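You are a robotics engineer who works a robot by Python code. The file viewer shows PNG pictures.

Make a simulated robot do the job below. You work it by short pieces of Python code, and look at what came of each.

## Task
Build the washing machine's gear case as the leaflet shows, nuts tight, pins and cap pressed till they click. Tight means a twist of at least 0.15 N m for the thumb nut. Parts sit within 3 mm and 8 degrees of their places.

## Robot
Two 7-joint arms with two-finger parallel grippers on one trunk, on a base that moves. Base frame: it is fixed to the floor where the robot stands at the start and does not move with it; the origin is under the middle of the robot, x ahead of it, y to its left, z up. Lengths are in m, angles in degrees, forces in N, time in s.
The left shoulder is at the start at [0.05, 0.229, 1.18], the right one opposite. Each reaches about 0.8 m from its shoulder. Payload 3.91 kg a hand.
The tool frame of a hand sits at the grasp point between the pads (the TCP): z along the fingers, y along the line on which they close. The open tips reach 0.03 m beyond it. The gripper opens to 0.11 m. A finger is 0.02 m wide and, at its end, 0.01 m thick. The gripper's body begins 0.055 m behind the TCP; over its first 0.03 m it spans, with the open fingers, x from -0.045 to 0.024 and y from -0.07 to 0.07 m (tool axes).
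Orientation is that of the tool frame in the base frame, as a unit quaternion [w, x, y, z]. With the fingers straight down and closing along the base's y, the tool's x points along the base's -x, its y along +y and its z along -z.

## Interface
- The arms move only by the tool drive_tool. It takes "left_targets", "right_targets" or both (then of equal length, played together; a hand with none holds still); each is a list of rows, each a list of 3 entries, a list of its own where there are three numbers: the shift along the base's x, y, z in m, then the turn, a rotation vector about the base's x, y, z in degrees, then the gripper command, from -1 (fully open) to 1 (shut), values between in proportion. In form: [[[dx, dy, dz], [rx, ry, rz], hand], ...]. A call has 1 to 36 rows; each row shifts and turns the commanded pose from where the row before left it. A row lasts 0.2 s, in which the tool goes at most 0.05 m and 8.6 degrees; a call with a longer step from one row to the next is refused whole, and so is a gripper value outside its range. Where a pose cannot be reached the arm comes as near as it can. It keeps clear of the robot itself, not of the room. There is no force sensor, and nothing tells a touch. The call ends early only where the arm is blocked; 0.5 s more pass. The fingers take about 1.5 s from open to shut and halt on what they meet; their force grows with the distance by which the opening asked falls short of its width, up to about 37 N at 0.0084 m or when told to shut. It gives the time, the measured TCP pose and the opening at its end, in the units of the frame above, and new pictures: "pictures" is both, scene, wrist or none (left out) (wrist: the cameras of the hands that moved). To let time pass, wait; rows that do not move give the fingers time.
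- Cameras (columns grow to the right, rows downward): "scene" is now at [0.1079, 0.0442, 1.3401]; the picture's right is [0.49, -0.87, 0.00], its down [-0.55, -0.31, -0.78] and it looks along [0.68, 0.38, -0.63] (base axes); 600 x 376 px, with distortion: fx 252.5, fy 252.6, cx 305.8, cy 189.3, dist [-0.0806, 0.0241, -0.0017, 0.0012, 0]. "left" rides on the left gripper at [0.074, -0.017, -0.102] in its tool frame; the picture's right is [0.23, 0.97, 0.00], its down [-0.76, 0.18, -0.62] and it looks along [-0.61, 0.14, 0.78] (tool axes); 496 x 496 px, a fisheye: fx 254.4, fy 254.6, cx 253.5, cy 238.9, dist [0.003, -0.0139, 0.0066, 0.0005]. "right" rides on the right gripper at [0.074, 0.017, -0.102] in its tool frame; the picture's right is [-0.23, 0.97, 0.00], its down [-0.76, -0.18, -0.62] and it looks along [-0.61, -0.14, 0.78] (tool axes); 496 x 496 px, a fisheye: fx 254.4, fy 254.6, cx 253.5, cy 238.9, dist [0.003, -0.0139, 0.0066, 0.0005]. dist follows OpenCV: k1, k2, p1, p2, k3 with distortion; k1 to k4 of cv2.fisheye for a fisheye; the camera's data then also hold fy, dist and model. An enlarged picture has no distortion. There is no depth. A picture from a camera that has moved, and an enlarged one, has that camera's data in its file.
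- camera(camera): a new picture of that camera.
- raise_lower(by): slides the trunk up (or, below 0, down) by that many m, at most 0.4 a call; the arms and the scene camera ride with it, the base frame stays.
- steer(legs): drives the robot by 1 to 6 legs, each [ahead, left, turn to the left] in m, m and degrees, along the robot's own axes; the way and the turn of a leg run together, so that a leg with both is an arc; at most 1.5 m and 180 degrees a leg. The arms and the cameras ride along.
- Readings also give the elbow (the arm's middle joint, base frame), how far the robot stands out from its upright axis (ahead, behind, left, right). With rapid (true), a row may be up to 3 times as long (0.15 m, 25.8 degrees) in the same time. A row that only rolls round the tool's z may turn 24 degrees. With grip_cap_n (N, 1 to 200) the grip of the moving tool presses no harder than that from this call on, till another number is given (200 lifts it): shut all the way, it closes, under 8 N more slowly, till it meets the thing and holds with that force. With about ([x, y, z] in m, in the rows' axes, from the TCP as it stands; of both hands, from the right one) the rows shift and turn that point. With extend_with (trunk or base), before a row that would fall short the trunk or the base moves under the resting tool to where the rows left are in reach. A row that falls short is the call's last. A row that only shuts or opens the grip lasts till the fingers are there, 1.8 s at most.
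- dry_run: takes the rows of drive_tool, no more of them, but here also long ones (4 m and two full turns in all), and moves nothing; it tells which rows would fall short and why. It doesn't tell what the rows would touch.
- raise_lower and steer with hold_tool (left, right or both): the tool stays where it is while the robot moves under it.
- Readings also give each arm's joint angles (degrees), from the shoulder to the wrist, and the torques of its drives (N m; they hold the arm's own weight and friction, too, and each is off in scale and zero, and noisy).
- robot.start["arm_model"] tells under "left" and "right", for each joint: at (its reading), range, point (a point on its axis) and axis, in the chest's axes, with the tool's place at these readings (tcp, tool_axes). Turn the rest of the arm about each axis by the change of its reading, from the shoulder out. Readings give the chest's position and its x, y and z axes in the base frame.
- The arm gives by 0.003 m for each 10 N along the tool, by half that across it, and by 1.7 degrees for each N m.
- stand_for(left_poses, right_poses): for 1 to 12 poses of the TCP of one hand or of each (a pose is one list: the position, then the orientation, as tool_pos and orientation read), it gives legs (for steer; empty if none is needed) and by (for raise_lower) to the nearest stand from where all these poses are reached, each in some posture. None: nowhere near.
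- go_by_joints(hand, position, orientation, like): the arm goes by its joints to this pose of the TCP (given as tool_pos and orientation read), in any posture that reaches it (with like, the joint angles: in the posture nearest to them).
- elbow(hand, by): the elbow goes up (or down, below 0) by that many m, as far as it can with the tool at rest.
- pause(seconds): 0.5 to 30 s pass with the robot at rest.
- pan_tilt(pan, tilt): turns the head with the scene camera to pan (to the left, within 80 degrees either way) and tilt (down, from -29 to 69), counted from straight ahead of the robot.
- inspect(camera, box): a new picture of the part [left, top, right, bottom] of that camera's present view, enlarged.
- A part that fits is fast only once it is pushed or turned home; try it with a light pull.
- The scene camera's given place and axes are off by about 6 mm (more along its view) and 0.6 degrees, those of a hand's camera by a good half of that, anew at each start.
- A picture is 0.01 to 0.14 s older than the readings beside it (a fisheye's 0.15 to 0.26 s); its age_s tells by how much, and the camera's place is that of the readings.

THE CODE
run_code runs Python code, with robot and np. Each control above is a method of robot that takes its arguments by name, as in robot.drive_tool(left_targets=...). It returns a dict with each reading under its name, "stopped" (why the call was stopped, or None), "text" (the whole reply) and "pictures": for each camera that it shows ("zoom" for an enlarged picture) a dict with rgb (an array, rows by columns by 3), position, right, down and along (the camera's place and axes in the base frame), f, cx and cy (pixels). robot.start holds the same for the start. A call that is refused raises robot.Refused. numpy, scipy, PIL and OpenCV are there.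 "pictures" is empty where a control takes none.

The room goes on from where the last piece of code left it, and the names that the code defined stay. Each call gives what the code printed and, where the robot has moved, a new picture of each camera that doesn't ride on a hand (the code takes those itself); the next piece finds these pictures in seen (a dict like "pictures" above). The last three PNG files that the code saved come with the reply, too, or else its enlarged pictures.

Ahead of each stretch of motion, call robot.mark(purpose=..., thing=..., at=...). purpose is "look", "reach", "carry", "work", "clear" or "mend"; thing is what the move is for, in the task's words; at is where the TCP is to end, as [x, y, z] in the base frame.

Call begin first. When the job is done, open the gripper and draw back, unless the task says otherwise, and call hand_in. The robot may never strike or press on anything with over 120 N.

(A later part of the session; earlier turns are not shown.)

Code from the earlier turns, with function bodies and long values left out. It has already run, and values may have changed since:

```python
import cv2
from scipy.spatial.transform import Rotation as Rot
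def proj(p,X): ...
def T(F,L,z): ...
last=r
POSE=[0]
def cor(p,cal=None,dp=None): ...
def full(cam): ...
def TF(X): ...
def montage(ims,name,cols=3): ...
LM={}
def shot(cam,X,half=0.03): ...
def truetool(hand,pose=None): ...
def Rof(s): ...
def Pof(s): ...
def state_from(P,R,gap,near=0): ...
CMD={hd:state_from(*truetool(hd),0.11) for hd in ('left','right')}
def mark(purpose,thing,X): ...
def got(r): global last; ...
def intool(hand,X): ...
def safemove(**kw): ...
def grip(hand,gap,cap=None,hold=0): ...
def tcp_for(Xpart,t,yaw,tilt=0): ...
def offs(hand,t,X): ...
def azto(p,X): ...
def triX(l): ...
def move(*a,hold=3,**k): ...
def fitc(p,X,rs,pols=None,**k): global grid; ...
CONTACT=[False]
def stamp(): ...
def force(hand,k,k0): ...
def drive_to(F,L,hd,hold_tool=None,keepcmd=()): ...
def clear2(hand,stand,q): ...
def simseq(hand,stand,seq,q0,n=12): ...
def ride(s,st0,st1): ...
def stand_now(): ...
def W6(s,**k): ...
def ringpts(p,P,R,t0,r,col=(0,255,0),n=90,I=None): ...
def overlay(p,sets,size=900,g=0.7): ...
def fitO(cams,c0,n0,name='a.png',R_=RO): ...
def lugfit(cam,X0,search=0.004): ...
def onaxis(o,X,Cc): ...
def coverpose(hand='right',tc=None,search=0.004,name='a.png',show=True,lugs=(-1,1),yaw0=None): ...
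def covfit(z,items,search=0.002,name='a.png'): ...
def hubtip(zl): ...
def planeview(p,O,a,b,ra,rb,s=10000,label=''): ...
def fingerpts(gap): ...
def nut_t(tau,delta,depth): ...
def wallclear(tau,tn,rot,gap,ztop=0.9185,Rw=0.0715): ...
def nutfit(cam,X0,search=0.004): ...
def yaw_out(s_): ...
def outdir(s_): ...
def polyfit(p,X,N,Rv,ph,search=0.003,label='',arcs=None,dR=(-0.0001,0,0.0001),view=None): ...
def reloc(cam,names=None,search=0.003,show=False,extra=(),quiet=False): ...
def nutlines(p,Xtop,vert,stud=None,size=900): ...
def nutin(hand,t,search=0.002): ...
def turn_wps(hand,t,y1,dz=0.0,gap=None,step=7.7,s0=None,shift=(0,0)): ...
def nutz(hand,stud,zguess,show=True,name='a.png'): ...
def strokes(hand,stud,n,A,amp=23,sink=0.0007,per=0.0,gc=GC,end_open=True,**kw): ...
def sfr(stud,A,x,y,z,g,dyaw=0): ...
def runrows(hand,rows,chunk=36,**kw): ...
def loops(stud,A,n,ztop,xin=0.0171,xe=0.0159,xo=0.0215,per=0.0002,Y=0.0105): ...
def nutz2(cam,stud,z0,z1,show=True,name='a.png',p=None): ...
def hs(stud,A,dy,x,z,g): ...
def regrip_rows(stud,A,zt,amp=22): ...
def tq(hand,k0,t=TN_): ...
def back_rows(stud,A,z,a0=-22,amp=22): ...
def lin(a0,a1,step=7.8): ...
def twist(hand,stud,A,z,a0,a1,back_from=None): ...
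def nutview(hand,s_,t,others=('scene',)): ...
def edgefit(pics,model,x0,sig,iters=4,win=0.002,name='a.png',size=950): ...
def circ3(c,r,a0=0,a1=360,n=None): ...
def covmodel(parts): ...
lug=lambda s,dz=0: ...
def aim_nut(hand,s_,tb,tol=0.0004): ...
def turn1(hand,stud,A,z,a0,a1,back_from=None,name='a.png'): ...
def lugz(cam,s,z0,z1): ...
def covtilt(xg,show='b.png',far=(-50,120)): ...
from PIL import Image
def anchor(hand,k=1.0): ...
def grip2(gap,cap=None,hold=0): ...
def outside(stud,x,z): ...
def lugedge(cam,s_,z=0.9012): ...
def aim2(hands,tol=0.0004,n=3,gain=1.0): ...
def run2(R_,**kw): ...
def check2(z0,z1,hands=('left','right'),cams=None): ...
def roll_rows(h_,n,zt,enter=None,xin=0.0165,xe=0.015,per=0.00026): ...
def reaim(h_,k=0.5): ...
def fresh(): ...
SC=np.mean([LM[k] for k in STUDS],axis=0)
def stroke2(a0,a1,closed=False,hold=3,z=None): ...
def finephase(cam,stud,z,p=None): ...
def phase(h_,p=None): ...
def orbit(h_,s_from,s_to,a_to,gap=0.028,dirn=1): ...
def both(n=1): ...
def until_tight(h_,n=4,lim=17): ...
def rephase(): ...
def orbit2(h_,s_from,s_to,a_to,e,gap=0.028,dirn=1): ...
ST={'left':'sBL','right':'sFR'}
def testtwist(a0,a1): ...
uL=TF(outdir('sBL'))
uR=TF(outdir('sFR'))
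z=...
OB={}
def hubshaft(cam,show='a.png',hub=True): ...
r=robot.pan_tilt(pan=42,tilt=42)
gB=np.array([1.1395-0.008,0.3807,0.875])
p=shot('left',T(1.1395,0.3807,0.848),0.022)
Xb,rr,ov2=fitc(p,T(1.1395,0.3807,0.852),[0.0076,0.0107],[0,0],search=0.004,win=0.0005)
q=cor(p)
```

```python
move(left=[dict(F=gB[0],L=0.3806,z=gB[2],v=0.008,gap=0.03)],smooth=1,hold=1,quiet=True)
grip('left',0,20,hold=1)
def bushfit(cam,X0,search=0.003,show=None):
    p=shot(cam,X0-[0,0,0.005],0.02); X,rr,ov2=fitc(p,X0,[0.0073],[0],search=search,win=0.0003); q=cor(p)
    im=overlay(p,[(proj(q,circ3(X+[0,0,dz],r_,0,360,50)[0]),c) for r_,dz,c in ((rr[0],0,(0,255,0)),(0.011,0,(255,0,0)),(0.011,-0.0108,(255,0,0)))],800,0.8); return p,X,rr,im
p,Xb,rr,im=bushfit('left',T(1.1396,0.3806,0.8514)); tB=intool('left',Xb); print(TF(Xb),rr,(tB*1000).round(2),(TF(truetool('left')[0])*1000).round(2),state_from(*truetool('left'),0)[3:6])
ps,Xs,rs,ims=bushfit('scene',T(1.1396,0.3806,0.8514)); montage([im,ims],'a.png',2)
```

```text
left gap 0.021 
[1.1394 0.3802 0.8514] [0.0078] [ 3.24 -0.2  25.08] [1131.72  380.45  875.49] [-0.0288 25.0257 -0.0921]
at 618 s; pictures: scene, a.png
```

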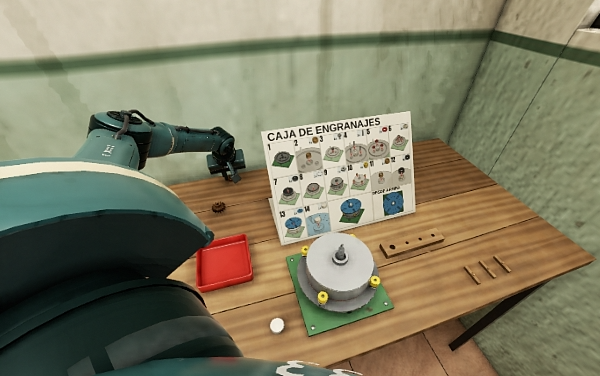

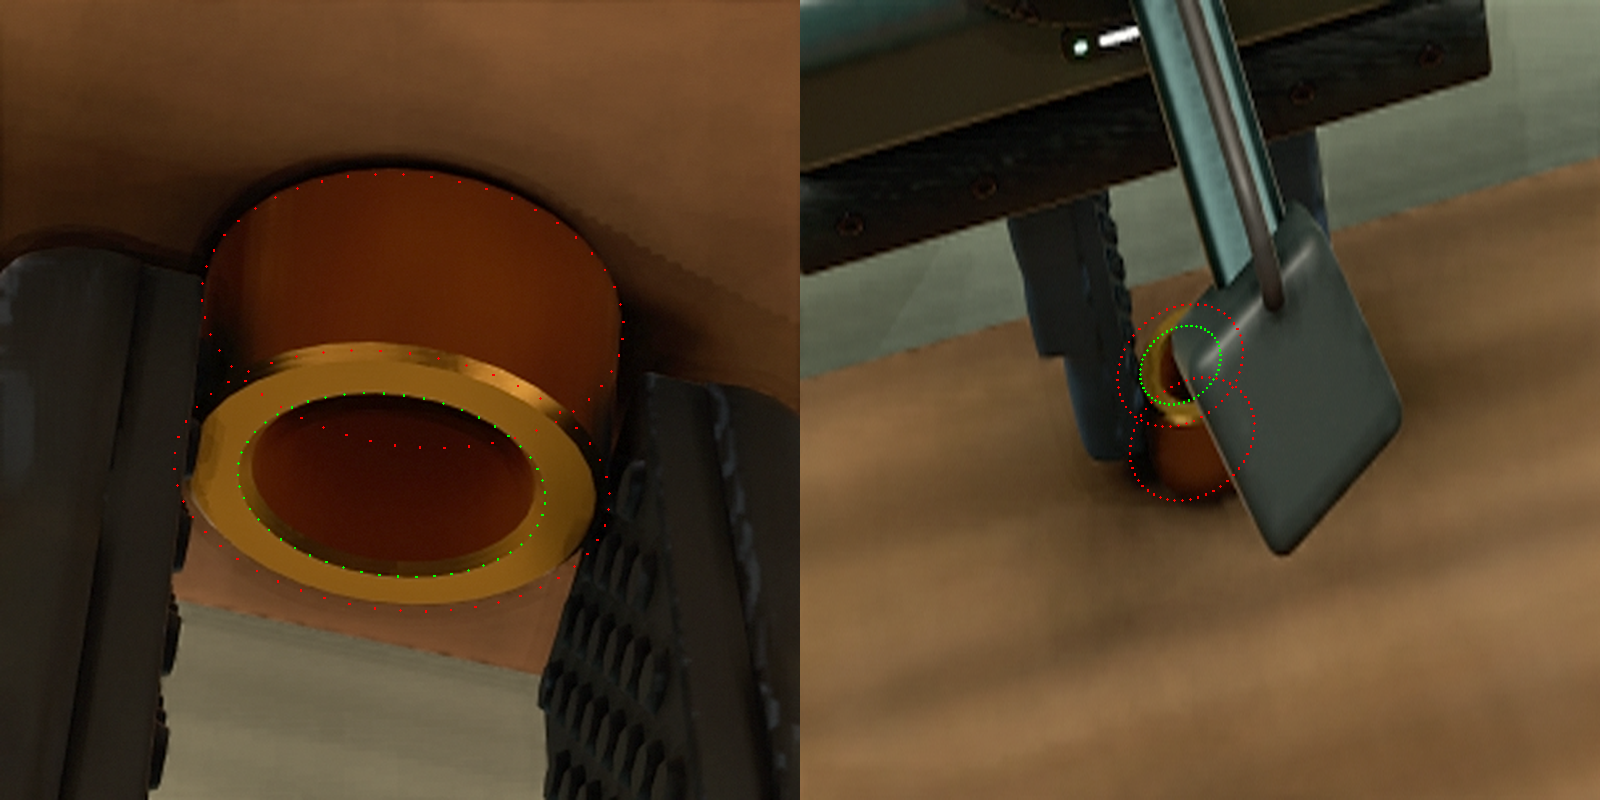

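```python
stN=stand_now(); q0=last['left_joint angles']
for yw in (0,-15):
    q=simseq('left',stN,[CMD['left'][:6],[1.125,0.381,0.90,0,25,0],[1.02,0.40,0.99,0,25,0],[0.84,0.37,1.04,yw,25,0],[0.70,0.23,1.045,yw,25,0],[0.664,0.181,1.04,yw,25,0],[0.664,0.181,0.975,yw,25,0]],q0)
```

```text
[ 1.125  0.381  0.9    0.    25.     0.   ] [ 67.  76. -98.  60.  77. -45.  56.] err 0.0002 elb [0.83 0.54 1.21] {'upper': 0.236, 'fore': 0.086, 'wrist': 0.079, 'hand': 0.088, 'table': 0.072, 'wall': 0.021, 'rwall': 0.921}
[ 1.02  0.4   0.99  0.   25.    0.  ] [ 74.  98. -93. 100.  63. -62.  73.] err 0.0002 elb [0.79 0.64 1.26] {'upper': 0.268, 'fore': 0.069, 'wrist': 0.061, 'hand': 0.057, 'table': 0.103, 'wall': 0.037, 'rwall': 0.923}
[ 0.84  0.37  1.04  0.   25.    0.  ] [ 77. 103. -88. 139.  58. -84. 100.] err 0.0000 elb [0.78 0.67 1.26] {'upper': 0.323, 'fore': 0.094, 'wrist': 0.062, 'hand': 0.042, 'table': 0.19, 'wall': 0.149, 'rwall': 0.91}
[ 0.7    0.23   1.045  0.    25.     0.   ] [  79.   56.  -87.  138.   65. -110.  138.] err 0.0023 elb [0.84 0.43 1.22] {'upper': 0.169, 'fore': 0.13, 'wrist': 0.089, 'hand': 0.083, 'table': 0.236, 'wall': 0.325, 'rwall': 0.77}
[ 0.664  0.181  1.04   0.    25.     0.   ] [  79.   43.  -87.  129.   66. -112.  143.] err 0.0001 elb [0.82 0.36 1.21] {'upper': 0.115, 'fore': 0.106, 'wrist': 0.131, 'hand': 0.133, 'table': 0.235, 'wall': 0.456, 'rwall': 0.721}
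[ 0.664  0.181  0.975  0.    25.     0.   ] [  72.   42.  -93.  126.   56. -106.  144.] err 0.0001 elb [0.82 0.37 1.18] {'upper': 0.114, 'fore': 0.101, 'wrist': 0.154, 'hand': 0.142, 'table': 0.17, 'wall': 0.488, 'rwall': 0.721}
[ 1.125  0.381  0.9    0.    25.     0.   ] [ 67.  76. -98.  60.  77. -45.  56.] err 0.0002 elb [0.83 0.54 1.21] {'upper': 0.236, 'fore': 0.086, 'wrist': 0.079, 'hand': 0.088, 'table': 0.072, 'wall': 0.021, 'rwall': 0.921}
[ 1.02  0.4   0.99  0.   25.    0.  ] [ 74.  98. -93. 100.  63. -62.  73.] err 0.0002 elb [0.79 0.64 1.26] {'upper': 0.268, 'fore': 0.069, 'wrist': 0.061, 'hand': 0.057, 'table': 0.103, 'wall': 0.037, 'rwall': 0.923}
[  0.84   0.37   1.04 -15.    25.     0.  ] [ 76. 108. -89. 140.  58. -75.  84.] err 0.0000 elb [0.76 0.69 1.27] {'upper': 0.323, 'fore': 0.095, 'wrist': 0.064, 'hand': 0.042, 'table': 0.19, 'wall': 0.147, 'rwall': 0.908}
[  0.7     0.23    1.045 -15.     25.      0.   ] [  81.   60.  -90.  141.   61. -103.  124.] err 0.0120 elb [0.84 0.45 1.23] {'upper': 0.186, 'fore': 0.132, 'wrist': 0.087, 'hand': 0.083, 'table': 0.236, 'wall': 0.31, 'rwall': 0.768}
[  0.664   0.181   1.04  -15.     25.      0.   ] [  81.   46.  -90.  134.   62. -106.  130.] err 0.0001 elb [0.83 0.38 1.22] {'upper': 0.127, 'fore': 0.115, 'wrist': 0.129, 'hand': 0.125, 'table': 0.235, 'wall': 0.441, 'rwall': 0.719}
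[  0.664   0.181   0.975 -15.     25.      0.   ] [  74.   45.  -97.  130.   51. -100.  131.] err 0.0001 elb [0.82 0.38 1.19] {'upper': 0.125, 'fore': 0.108, 'wrist': 0.151, 'hand': 0.128, 'table': 0.17, 'wall': 0.474, 'rwall': 0.719}
at 618 s; pictures: none, as the robot has not moved
```

```python
P_,R__=truetool('left'); o=cor(p)['position']; Xtop=o+(Xb-o)*((0.852-o[2])/(Xb[2]-o[2])); tB=intool('left',Xtop); print((tB*1000).round(2))
dn=R__.T@np.array([0,0,-1.0]); tBb=tB+0.012*dn     # bush's lower face in the tool
Xtip=T(0.6711,0.1809,0.9912)
g=TF(tcp_for(np.r_[Xtip[:2],0.984],tBb,-5,25)); print(g)
mark('carry','bronze bush',tcp_for(np.r_[SC[:2],0.944],tBb,-5,25))
safemove(left=[dict(dz=0.02,dF=-0.003,v=0.015),dict(F=1.02,L=0.40,z=0.99),dict(F=0.85,L=0.385,z=1.045),dict(F=0.76,L=0.24,z=1.05,yaw=-3),dict(F=g[0]+0.01,L=g[1]+0.005,z=1.048,yaw=-5),dict(F=g[0],L=g[1],z=g[2]+0.02,v=0.012),dict(z=g[2],v=0.008)],smooth=1.5)
reloc('left'); reloc('scene'); offs('left',tBb,np.r_[Xtip[:2],0.979])
P_,R__=truetool('left'); p,X,rr,im=bushfit('left',P_+R__@tB); print((intool('left',X)*1000).round(2),rr)
ps,Xs,rs,ims=bushfit('scene',P_+R__@tB); montage([im,ims],'a.png',2)
montage([cv2.resize(full('left')['rgb'],(900,900))],'b.png',1)
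```

```text
[ 3.74 -0.31 24.18]
[0.6643 0.1818 1.0195]
25 rows: every row is in reach
left cmd [ 0.6643  0.1818  1.0195 -5.     25.      0.      0.    ] | meas-cmd mm [ 0.6 -1.1  0.1] deg [-0.2 -0.1 -0.5] gap 0.0210 q [87, 43, -99, 130, 65, -102, 142]
left [('kFL', 0.01), ('sFL', 0.02), ('sFR', 0.02)] dp [-1.1 -0.6  0.4] [-0.03  0.03 -0.02]
scene [('kFL', 0.01), ('kFR', 0.01), ('kBL', 0.02), ('sFL', 0.02)] dp [-0.3 -0.3  0.1] [ 0.   -0.02  0.02]
target - part (F,L,z) mm [ 1.16  1.03 -5.39] | true-cmd [-1.07 -0.86  0.41] tilt [24.89 -0.26]
[ 3.94 -0.3  24.09] [0.0077]
at 623 s; pictures: scene, a.png, b.png
```

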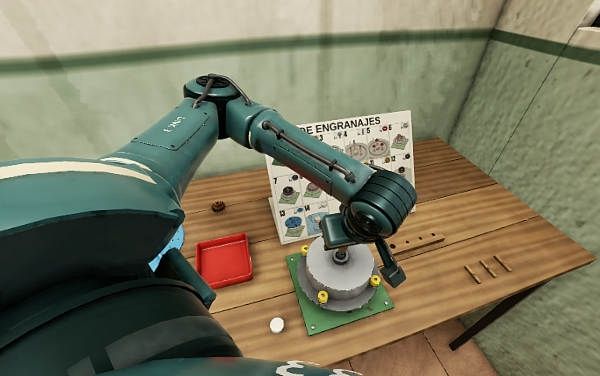

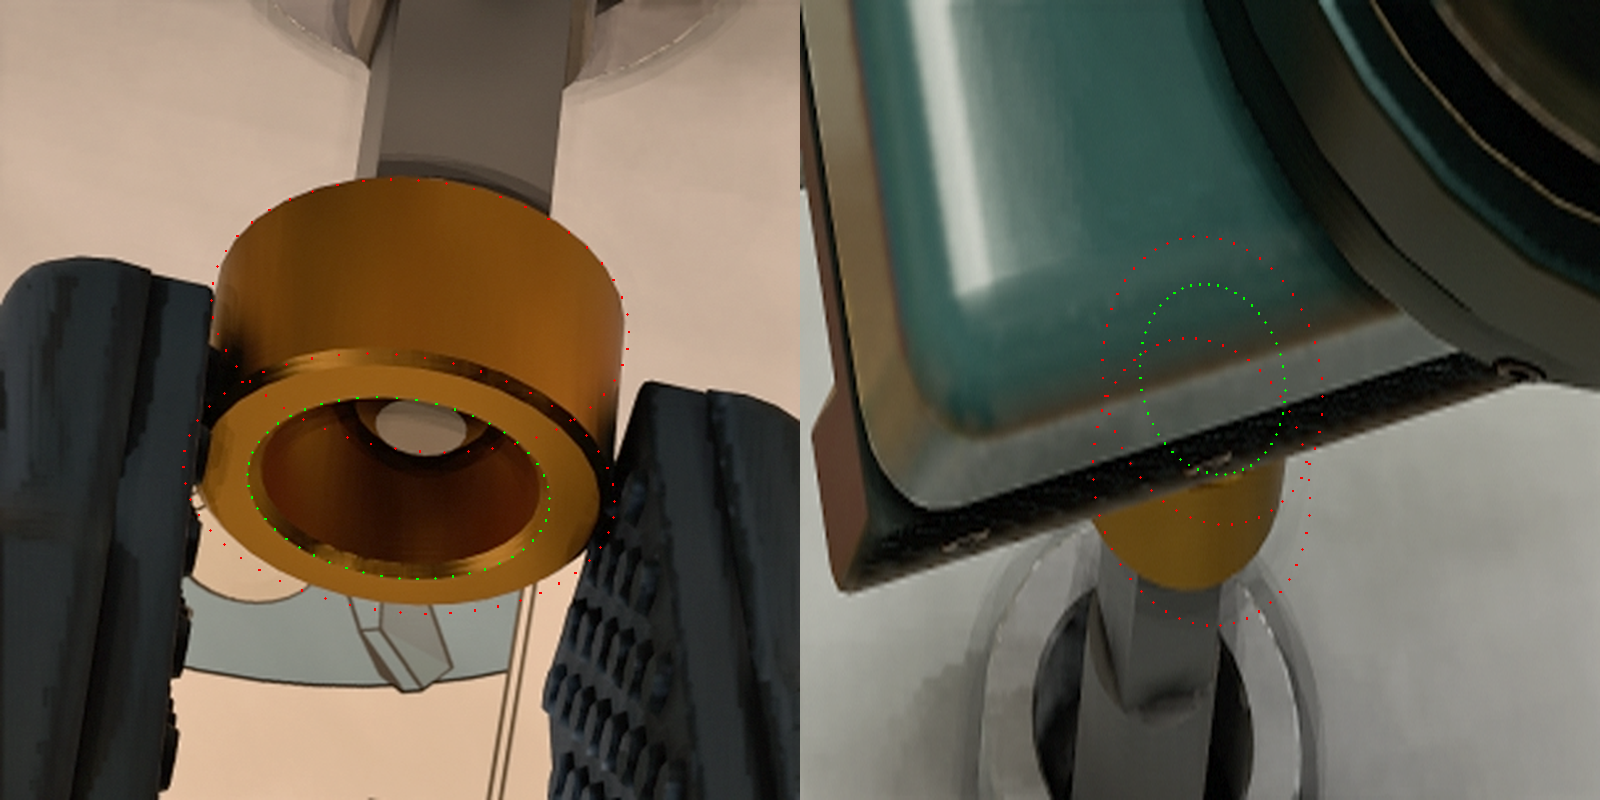

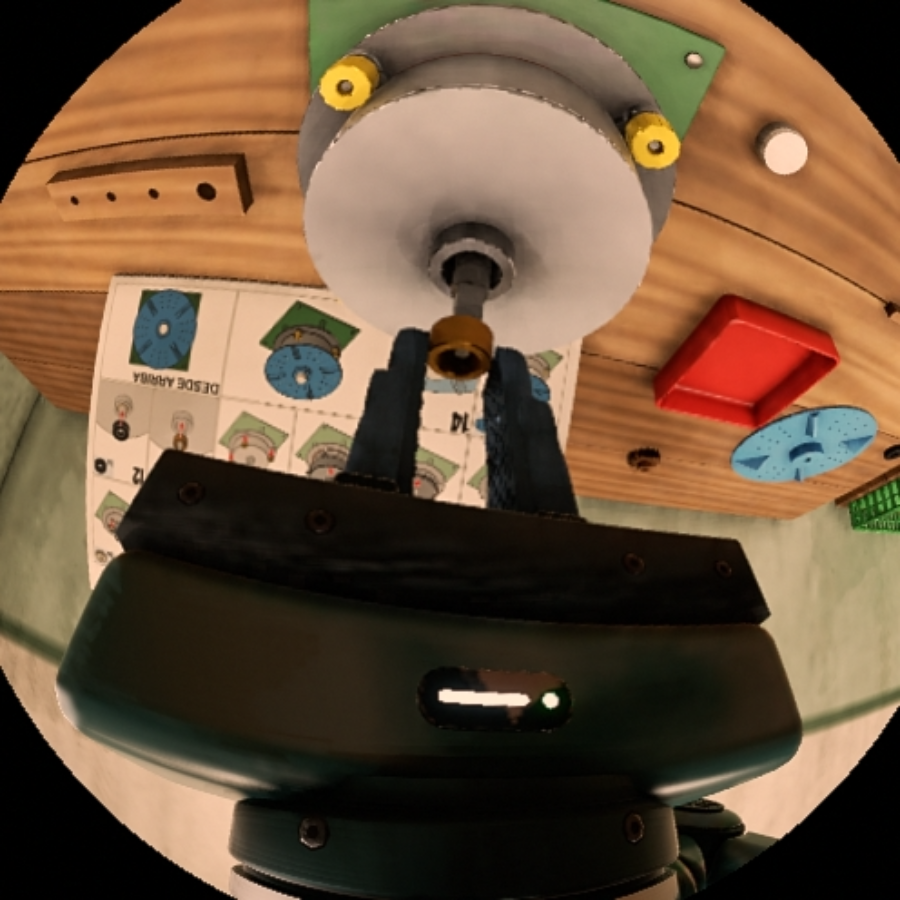

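```python
def ringmodel(c0,parts):
    def model(x):
        Rr=Rot.from_rotvec([x[3],x[4],0]).as_matrix(); out=[]
        for i,dz,r,a0,a1 in parts:
            Pp,Tt=circ3([0,0,dz],r,a0,a1,int(abs(a1-a0)/4)); out.append((i,c0+x[:3]+Pp@Rr.T,Tt@Rr.T))
        return out
    return model
def bushpose(tguess,scene=True,name='a.png',low=True,win=0.0012):
    P_,R__=truetool('left'); c0=P_+R__@tguess; pl=shot('left',c0-[0,0,0.005],0.02); a=azto(pl,c0)
    parts=[(0,0,0.0078,a,a+360),(0,0,0.0104,a+115,a+245),(0,0,0.0104,a-60,a+60),(0,-0.0006,0.011,a-55,a+55),(0,-0.0005,0.0073,a+110,a+250)]; pics=[pl]
    if low: parts+=[(0,-0.0114,0.011,a-65,a+65)]
    if scene: ps=shot('scene',c0-[0,0,0.008],0.025); b=azto(ps,c0); parts+=[(1,-0.0114,0.011,b-65,b+65)]; pics+=[ps]
    x=edgefit(pics,ringmodel(c0,parts),np.zeros(5),np.array([.001,.001,.001,.03,.03]),win=win,name=name,size=800); X=c0+x[:3]; ax=Rot.from_rotvec([x[3],x[4],0]).as_matrix()[:,2]
    print('bush top',(TF(X)*1000).round(2),'in tool',(intool('left',X)*1000).round(2),'axis lean deg',np.degrees(TF(ax)[:2]).round(2)); return X,ax
Xb,ax=bushpose(tB)
pt=shot('left',Xtip,0.008); Xt,rr2,ov2=fitc(pt,Xtip,[0.0024],[0],search=0.002,win=0.0003); print((TF(Xt)*1000).round(2),rr2)
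print((TF(triX(OB['tip']+[(pt,Xt)]))*1000).round(2))
ph=shot('left',np.r_[SC[:2],0.951],0.025); Xh,rr,ov=fitc(ph,np.r_[SC[:2],0.951],[0.0118,0.017],[0,0],search=0.002,win=0.0004); print((TF(Xh)*1000).round(2),rr); montage([ov,ov2],'b.png',2)
```

```text
edges 263 median mm 0.044
bush top [672.09 180.03 994.69] in tool [ 2.56  0.02 26.6 ] axis lean deg [0.16 0.2 ]
[671.   180.68 991.2 ] [0.0024]
tri [0.6712 0.1807 0.9911] resid mm [0.16 0.1  0.06]
[671.22 180.74 991.08]
[672.4  180.42 951.  ] [0.0118 0.0173]
at 623 s; pictures: a.png, b.png
```

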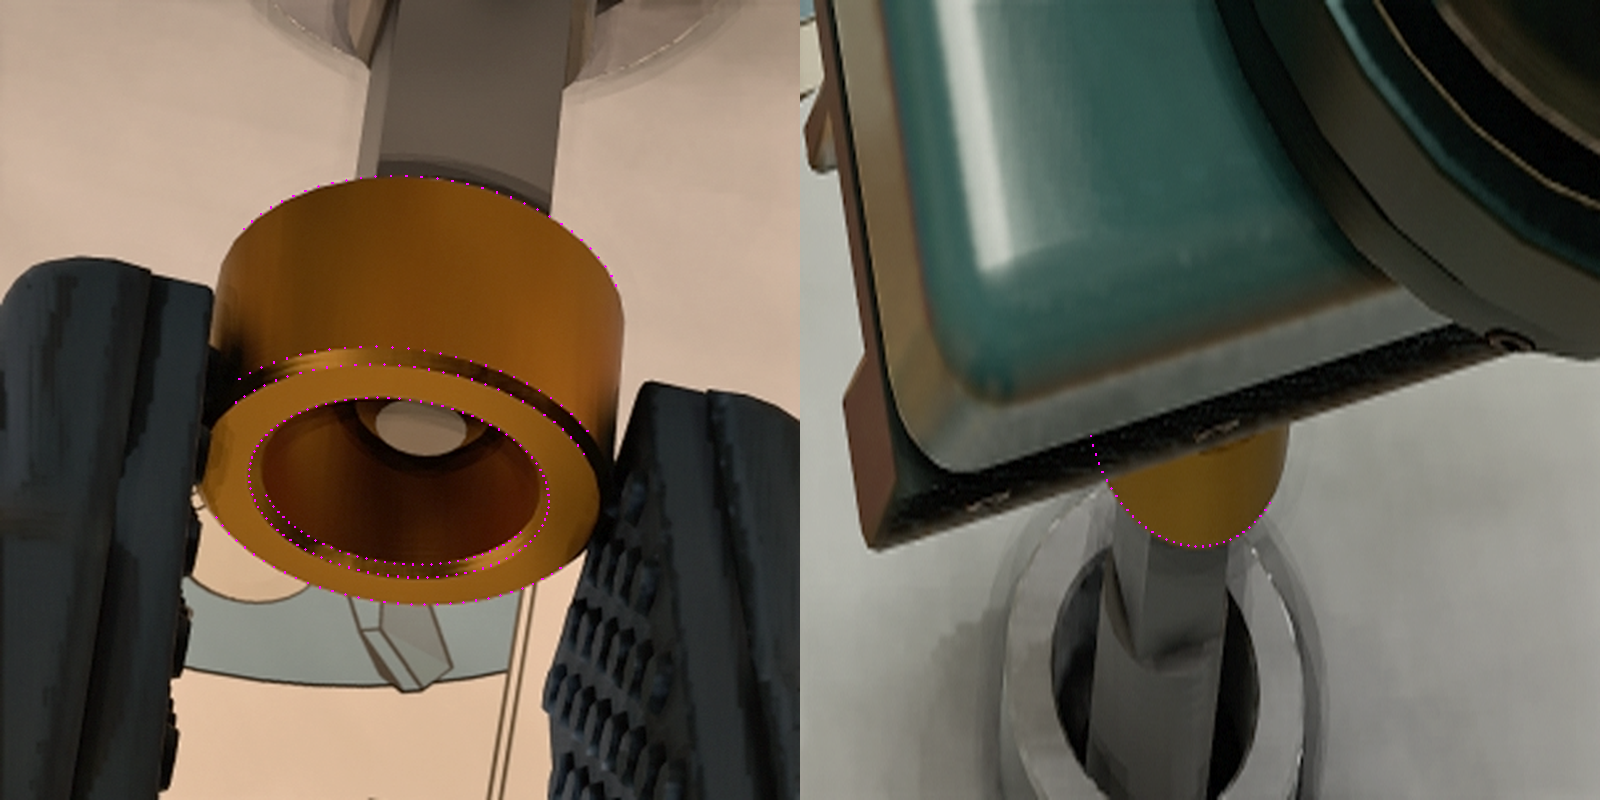

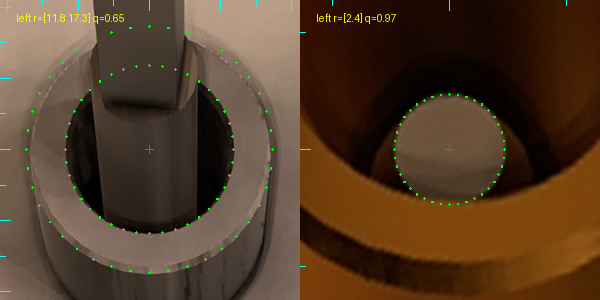

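```python
tB=intool('left',Xb); tBb=intool('left',Xb-0.012*ax); Xtip=T(0.6712,0.18074,0.9911); XH=T(0.6724,0.18045,0.951)
d=offs('left',tBb,np.r_[Xtip[:2],0.979])
move(left=[dict(dF=d[0],dL=d[1],dz=-0.0022,rows=2)],smooth=0,quiet=True); reloc('left',quiet=True); d=offs('left',tBb,np.r_[Xtip[:2],0.979])
k0=POSE[0]
if np.hypot(d[0],d[1])<0.0009:
    CONTACT[0]=True; move(left=[dict(dF=0.6*d[0],dL=0.6*d[1],rows=1),dict(dz=d[2]-0.004,v=0.002)],smooth=0.5,quiet=True); CONTACT[0]=False
    reloc('left',quiet=True); reloc('scene',quiet=True); d=offs('left',tBb,np.r_[Xtip[:2],0.979]); print(force('left',POSE[0],k0)[0].round(1)); Xb,ax=bushpose(tB)
```

```text
target - part (F,L,z) mm [-0.86  0.75 -3.69] | true-cmd [-1.07 -0.86  0.41] tilt [24.89 -0.26]
target - part (F,L,z) mm [-0.9   0.19 -2.09] | true-cmd [-0.19 -1.06  1.  ] tilt [24.92 -0.25]
at 624 s; pictures: scene, 3128_zoom.png, 3129_zoom.png, 3130_zoom.png
```

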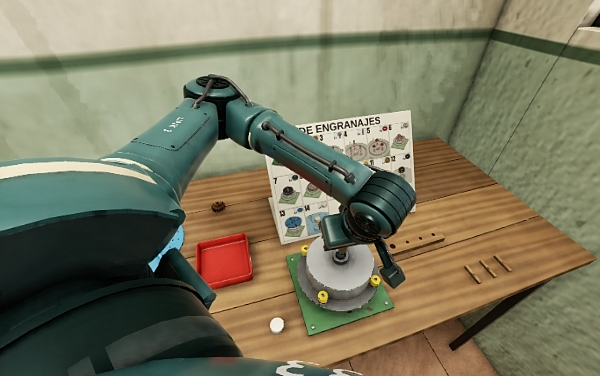

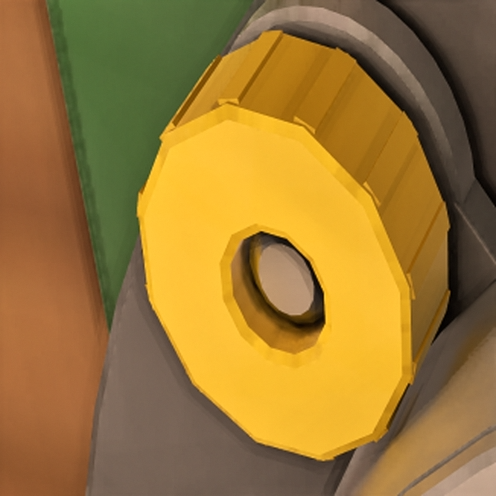

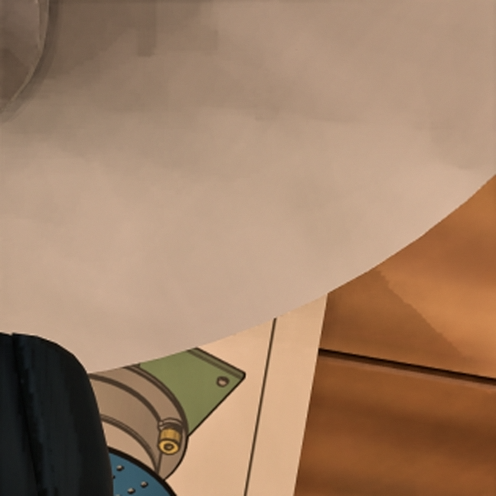

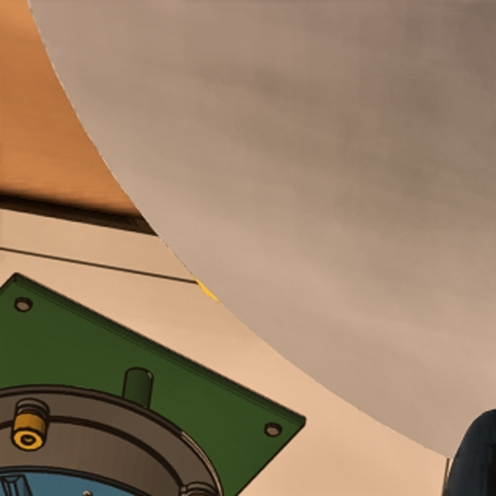

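```python
k0=POSE[0]; CONTACT[0]=True; move(left=[dict(dF=-0.0006,dL=0.00015,rows=1),dict(dz=d[2]-0.0032,v=0.002)],smooth=0.5,quiet=True); CONTACT[0]=False
reloc('left',quiet=True); reloc('scene',quiet=True); d=offs('left',tBb,np.r_[Xtip[:2],0.979]); print(force('left',POSE[0],k0)[0].round(1)); Xb,ax=bushpose(tB)
pt=shot('left',Xtip,0.008); Xt,rr2,ov2=fitc(pt,Xtip,[0.0024],[0],search=0.002,win=0.0003); print((TF(Xt)*1000).round(2),rr2)
```

```text
target - part (F,L,z) mm [-0.07 -0.32  3.46] | true-cmd [-0.35 -0.62  0.76] tilt [24.82 -0.37]
[ 0.3  0.2 -0.1]
edges 247 median mm 0.031
bush top [671.53 181.06 987.37] in tool [ 2.43 -0.02 26.85] axis lean deg [0.19 0.58]
[671.16 180.83 991.1 ] [0.0024]
at 626 s; pictures: scene, a.png
```

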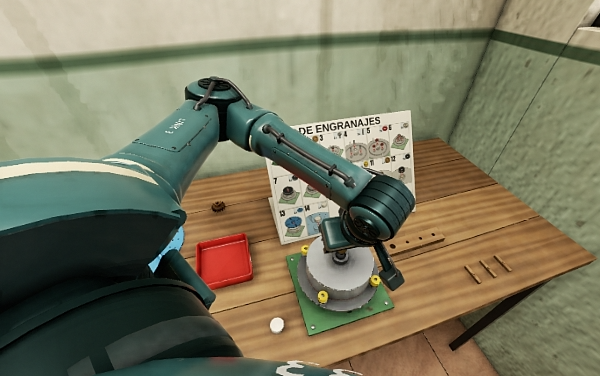

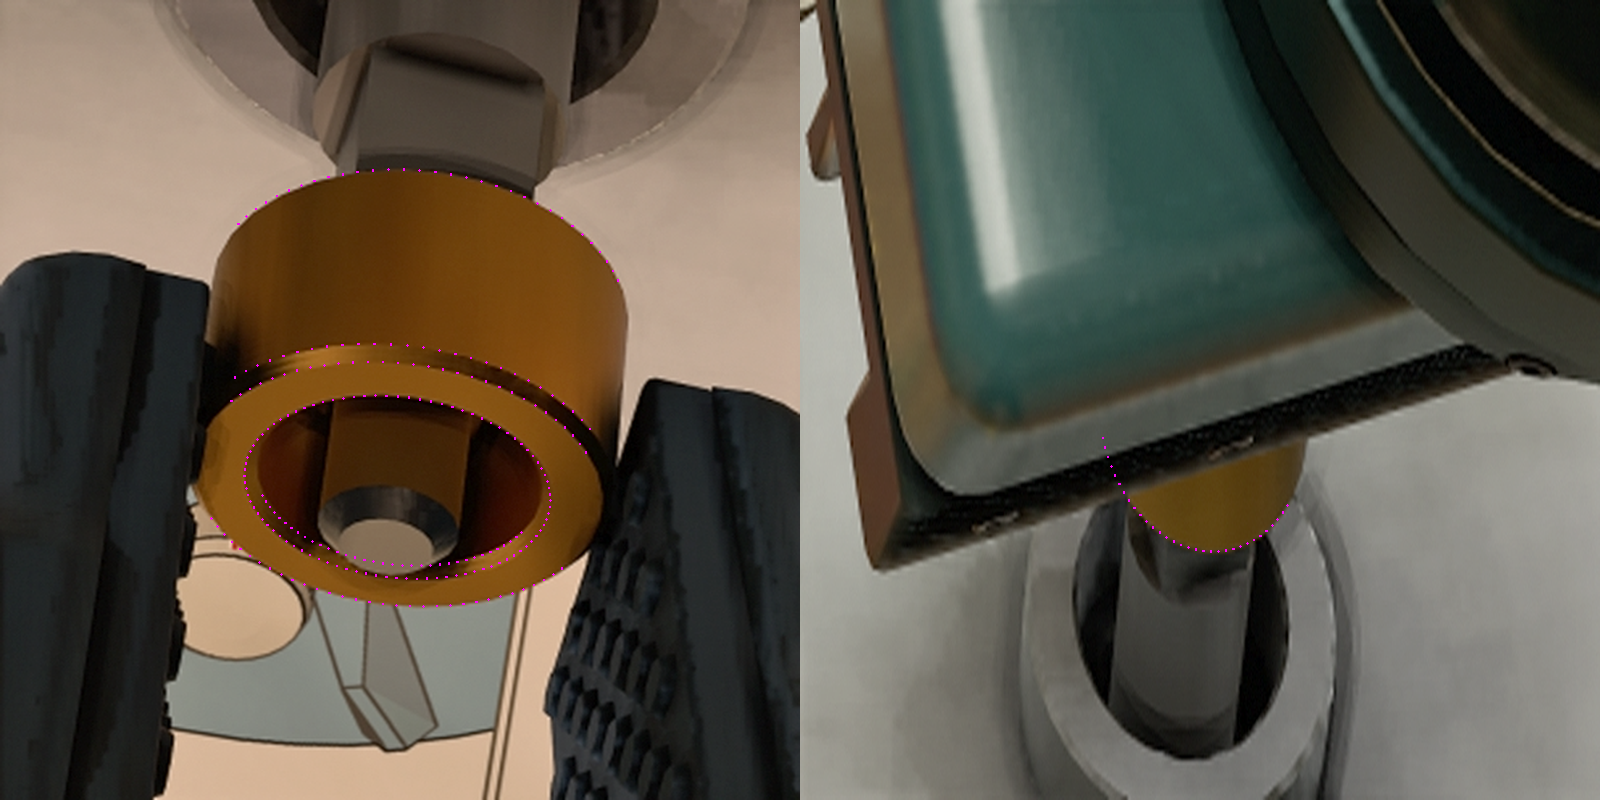

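```python
k0=POSE[0]; CONTACT[0]=True; move(left=[dict(dz=-0.0095,dL=-0.0002,v=0.004),dict(dz=-0.0065,v=0.0022)],smooth=1,quiet=True); CONTACT[0]=False
reloc('left',quiet=True); reloc('scene',quiet=True); d=offs('left',tBb,XH); print(force('left',POSE[0],k0)[0].round(1)); Xb,ax=bushpose(tB)
pt=shot('left',Xtip,0.008); Xt,rr2,ov2=fitc(pt,Xtip,[0.0024],[0],search=0.002,win=0.0003); print((TF(Xt)*1000).round(2),rr2)
```

```text
target - part (F,L,z) mm [ 1.02 -0.57 -8.37] | true-cmd [-0.25 -0.44  0.58] tilt [24.85 -0.38]
[ 0.   0.1 -1.3]
edges 225 median mm 0.043
bush top [671.12 181.04 971.63] in tool [ 2.72 -0.05 26.25] axis lean deg [-0.89  0.62]
[671.02 180.75 991.1 ] [0.0024]
at 628 s; pictures: scene, a.png
```

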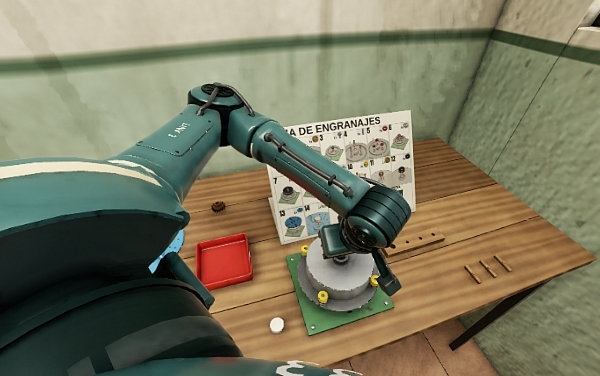

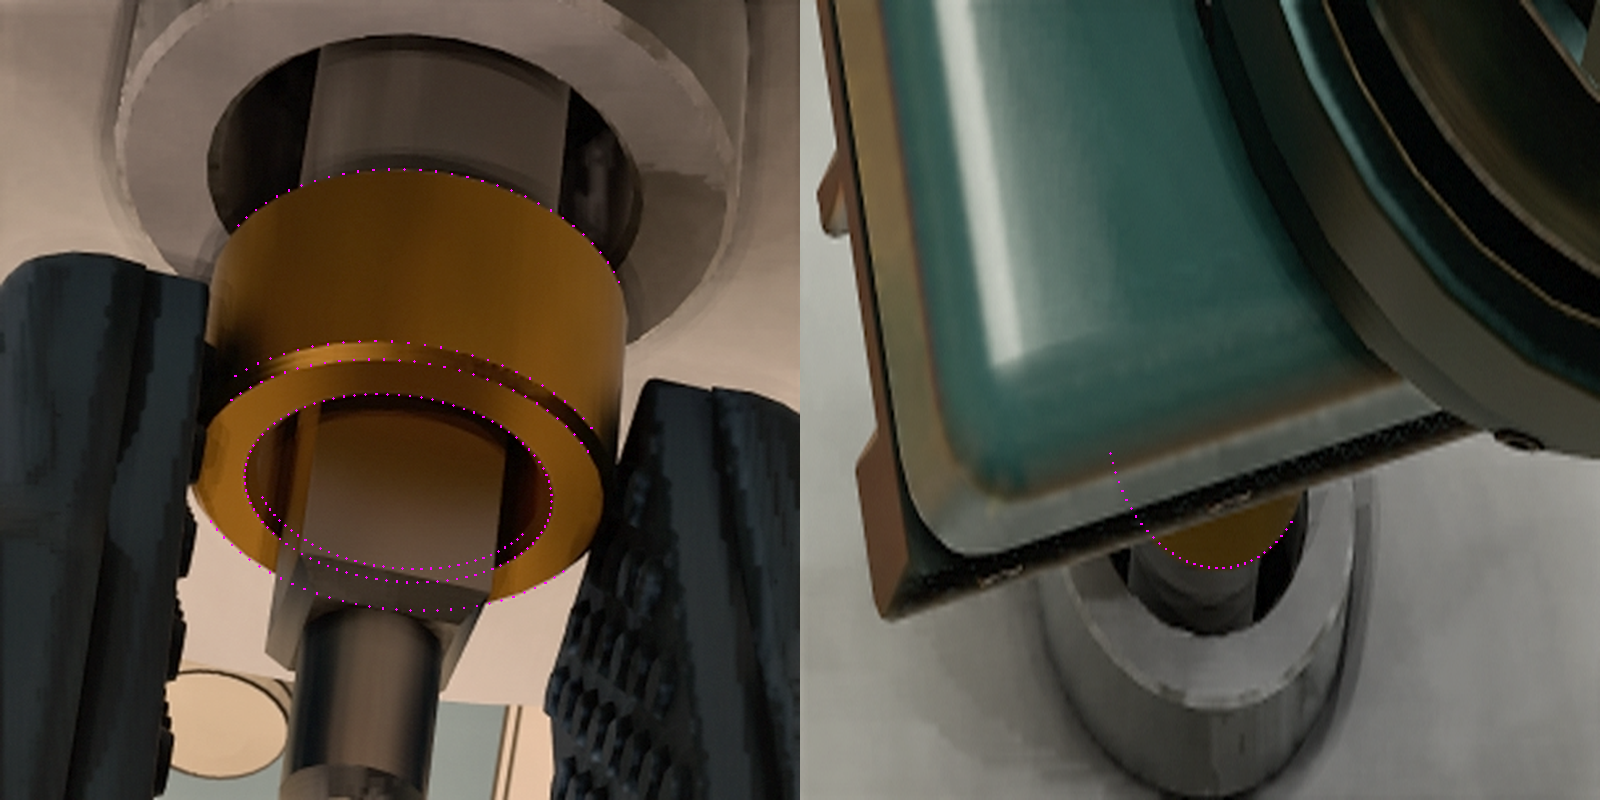

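```python
k0=POSE[0]; CONTACT[0]=True; move(left=[dict(dz=-0.0072,dF=0.0013,dL=-0.0006,v=0.003)],smooth=1,quiet=True); CONTACT[0]=False
def state(show='a.png'):
    reloc('left',quiet=True); reloc('scene',quiet=True); d=offs('left',tBb,XH); print(force('left',POSE[0],k0)[0].round(1)); Xb,ax=bushpose(tB,scene=False,name=show)
    pt=shot('left',Xtip,0.008); Xt,rr2,ov2=fitc(pt,Xtip+T(0.0005,0,0),[0.0024],[0],search=0.002,win=0.0003); print('tip',(TF(Xt)*1000).round(2),rr2); return d
d=state()
```

```text
target - part (F,L,z) mm [ 0.72 -0.03 -1.8 ] | true-cmd [-1.3 -0.4  1.2] tilt [24.92 -0.38]
[-0.3 -0.3  1.2]
edges 177 median mm 0.031
bush top [671.67 180.5  964.84] in tool [ 2.58 -0.02 26.55] axis lean deg [-0.84  0.66]
tip [671.26 180.68 991.1 ] [0.0024]
at 629 s; pictures: scene, a.png
```

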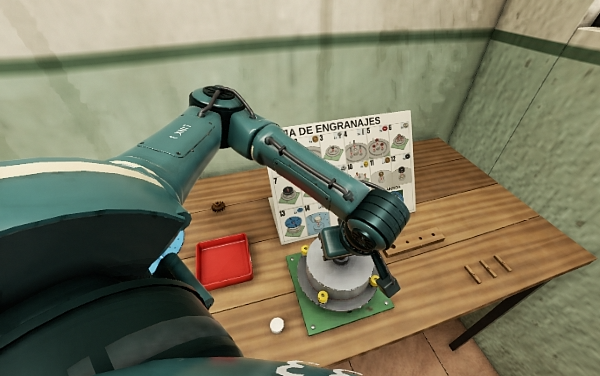

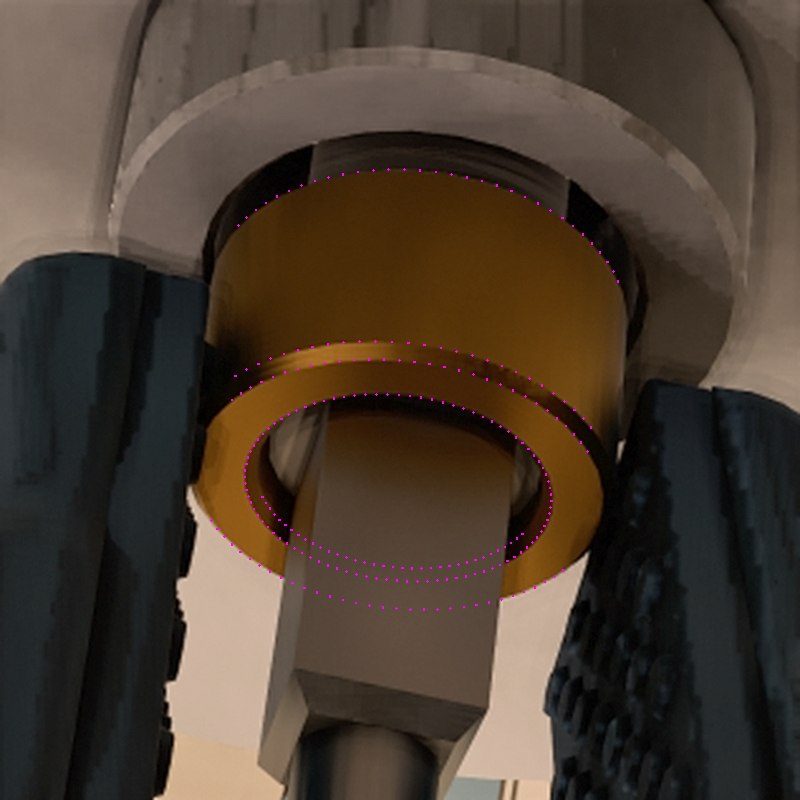

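```python
tB=intool('left',Xb) if False else np.array([0.00258,-0.00002,0.02655]); tBb=intool('left',truetool('left')[0]+truetool('left')[1]@tB-0.012*(np.array([0,0,1.])+T(-0.0147,0.0115,0)))
CONTACT[0]=True; move(left=[dict(dz=-0.0006,dF=0.0008,rows=1)],smooth=0,quiet=True); CONTACT[0]=False
d=state()
```

```text
target - part (F,L,z) mm [-0.1   0.27 -1.89] | true-cmd [-1.44 -0.58  1.86] tilt [24.91 -0.38]
[0.5 0.5 1. ]
edges 180 median mm 0.031
bush top [672.28 180.32 964.93] in tool [ 2.6  -0.02 26.5 ] axis lean deg [-0.83  0.63]
tip [672.14 180.48 991.1 ] [0.0024]
at 630 s; pictures: scene, a.png
```

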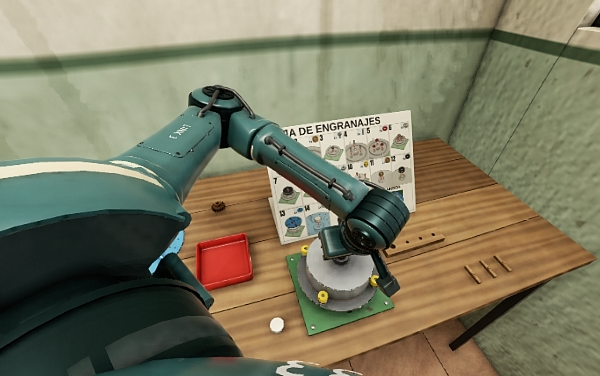

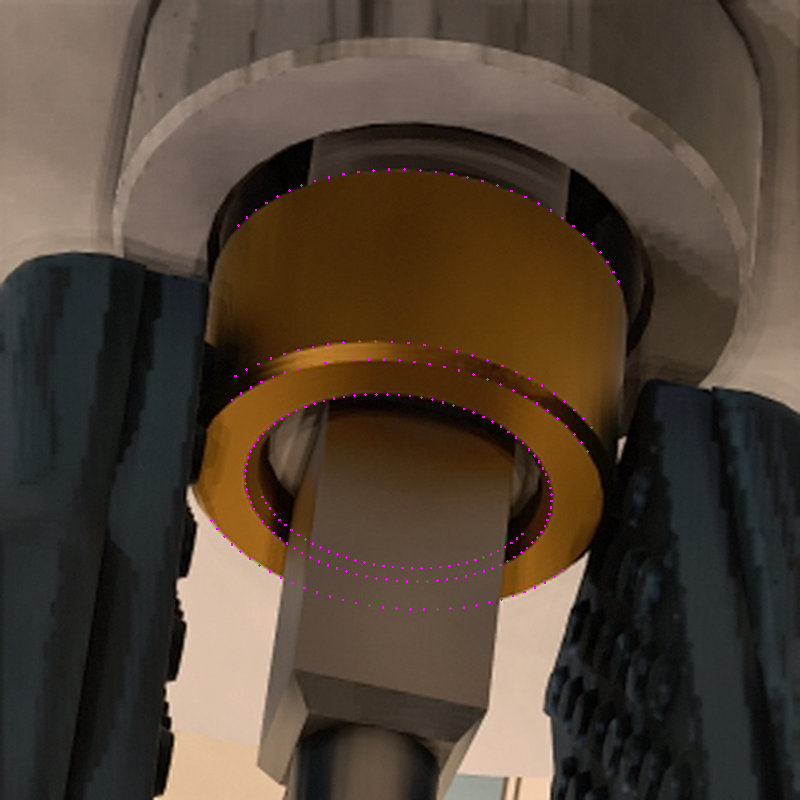

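```python
CONTACT[0]=True; move(left=[dict(dz=-0.0015,dF=-0.0004,dL=0.0002,rows=1),dict(dz=-0.0035,v=0.0018)],smooth=0.5,quiet=True); CONTACT[0]=False
reloc('left',quiet=True); d=offs('left',tBb,XH); print(force('left',POSE[0],k0)[0].round(1)); Xb,ax=bushpose(tB,scene=False,low=False)
```

```text
target - part (F,L,z) mm [-0.09  0.02  0.66] | true-cmd [-1.2  -0.49  4.26] tilt [25.16 -0.44]
[ 0.3 -0.6 -5. ]
edges 151 median mm 0.032
bush top [671.66 180.53 962.96] in tool [ 2.86 -0.13 25.73] axis lean deg [-3.63 -0.14]
at 632 s; pictures: scene, a.png
```

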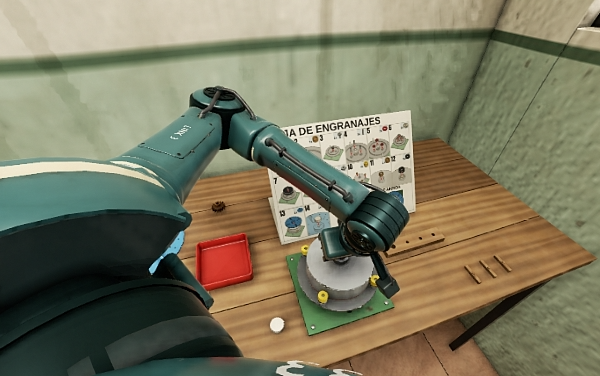

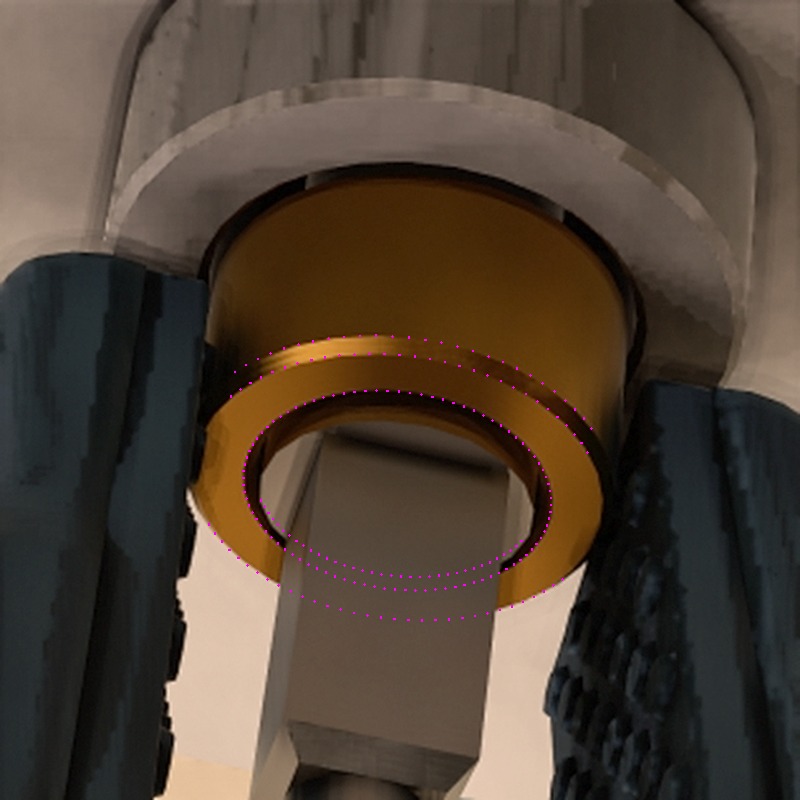

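```python
CONTACT[0]=True; move(left=[dict(dz=0.001,dF=-0.0007,rows=1),dict(dF=-0.0005,rows=1),dict(dz=-0.001,rows=1)],smooth=0,quiet=True); CONTACT[0]=False
reloc('left',quiet=True); d=offs('left',tBb,XH); print(force('left',POSE[0],k0)[0].round(1)); Xb,ax=bushpose(tB,scene=False,low=False)
pt=shot('left',Xtip,0.008); Xt,rr2,ov2=fitc(pt,Xtip+T(0.0005,0,0),[0.0024],[0],search=0.002,win=0.0003); print('tip',(TF(Xt)*1000).round(2),rr2)
```

```text
target - part (F,L,z) mm [0.67 0.16 3.7 ] | true-cmd [-0.67 -0.68  1.25] tilt [25.02 -0.37]
[-2.  -2.4  1.7]
edges 137 median mm 0.031
bush top [670.94 180.38 959.96] in tool [ 2.83 -0.12 25.7 ] axis lean deg [-3.05 -0.34]
tip [671.73 180.58 991.1 ] [0.0024]
at 633 s; pictures: scene, a.png
```

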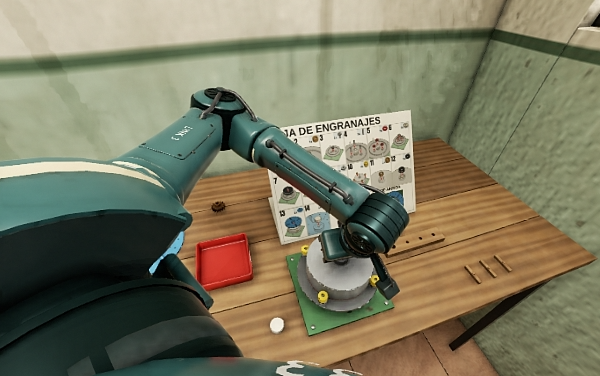

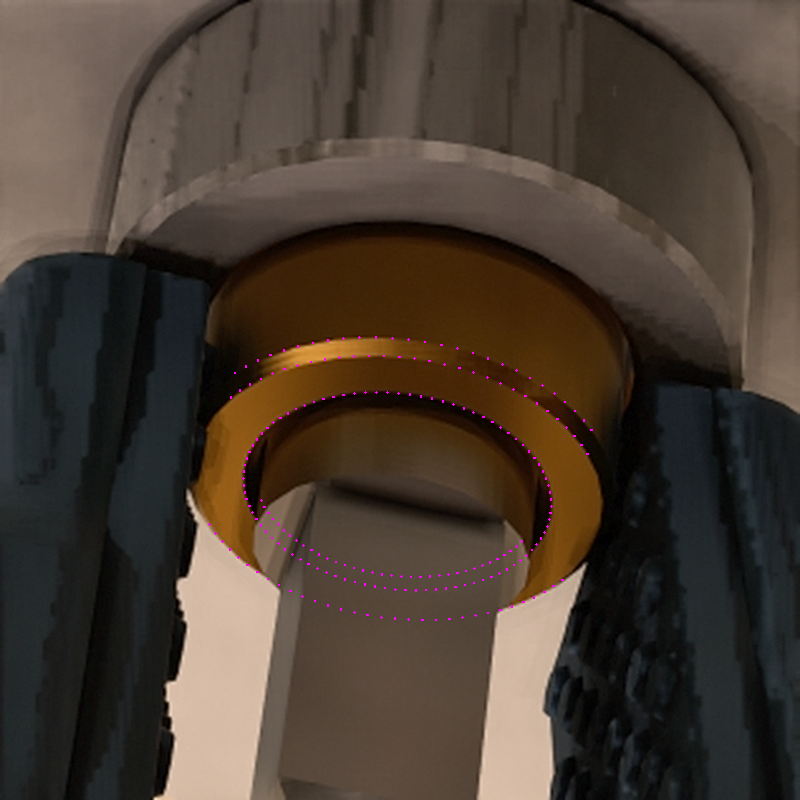

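```python
c=CMD['left'].copy(); Pb=Pof(c)+Rof(c)@tB; c2=c.copy(); c2[4]-=2.5; Pn=TF(Pb+T(0.0007,0.0002,-0.0025)-Rof(c2)@tB)
CONTACT[0]=True; move(left=[dict(F=Pn[0],L=Pn[1],z=Pn[2],tilt=c2[4],rows=2)],smooth=0.5,quiet=True,hold=1); CONTACT[0]=False
print(force('left',POSE[0],k0)[0].round(1))
mark('clear','bronze bush',Pof(CMD['left'])+[0,0,0.03]); grip('left',0.03,200,hold=2)
reloc('left',quiet=True); pl=shot('left',XH,0.03); q=cor(pl)
montage([overlay(pl,[(proj(q,circ3(XH,r_,0,360,60)[0]),(255,0,255)) for r_ in (0.0078,0.0104,0.0118)],900,0.8)],'a.png',1)
```

```text
[ 0.5  0.2 -2.3]
left gap 0.03
at 635 s; pictures: scene, a.png
```

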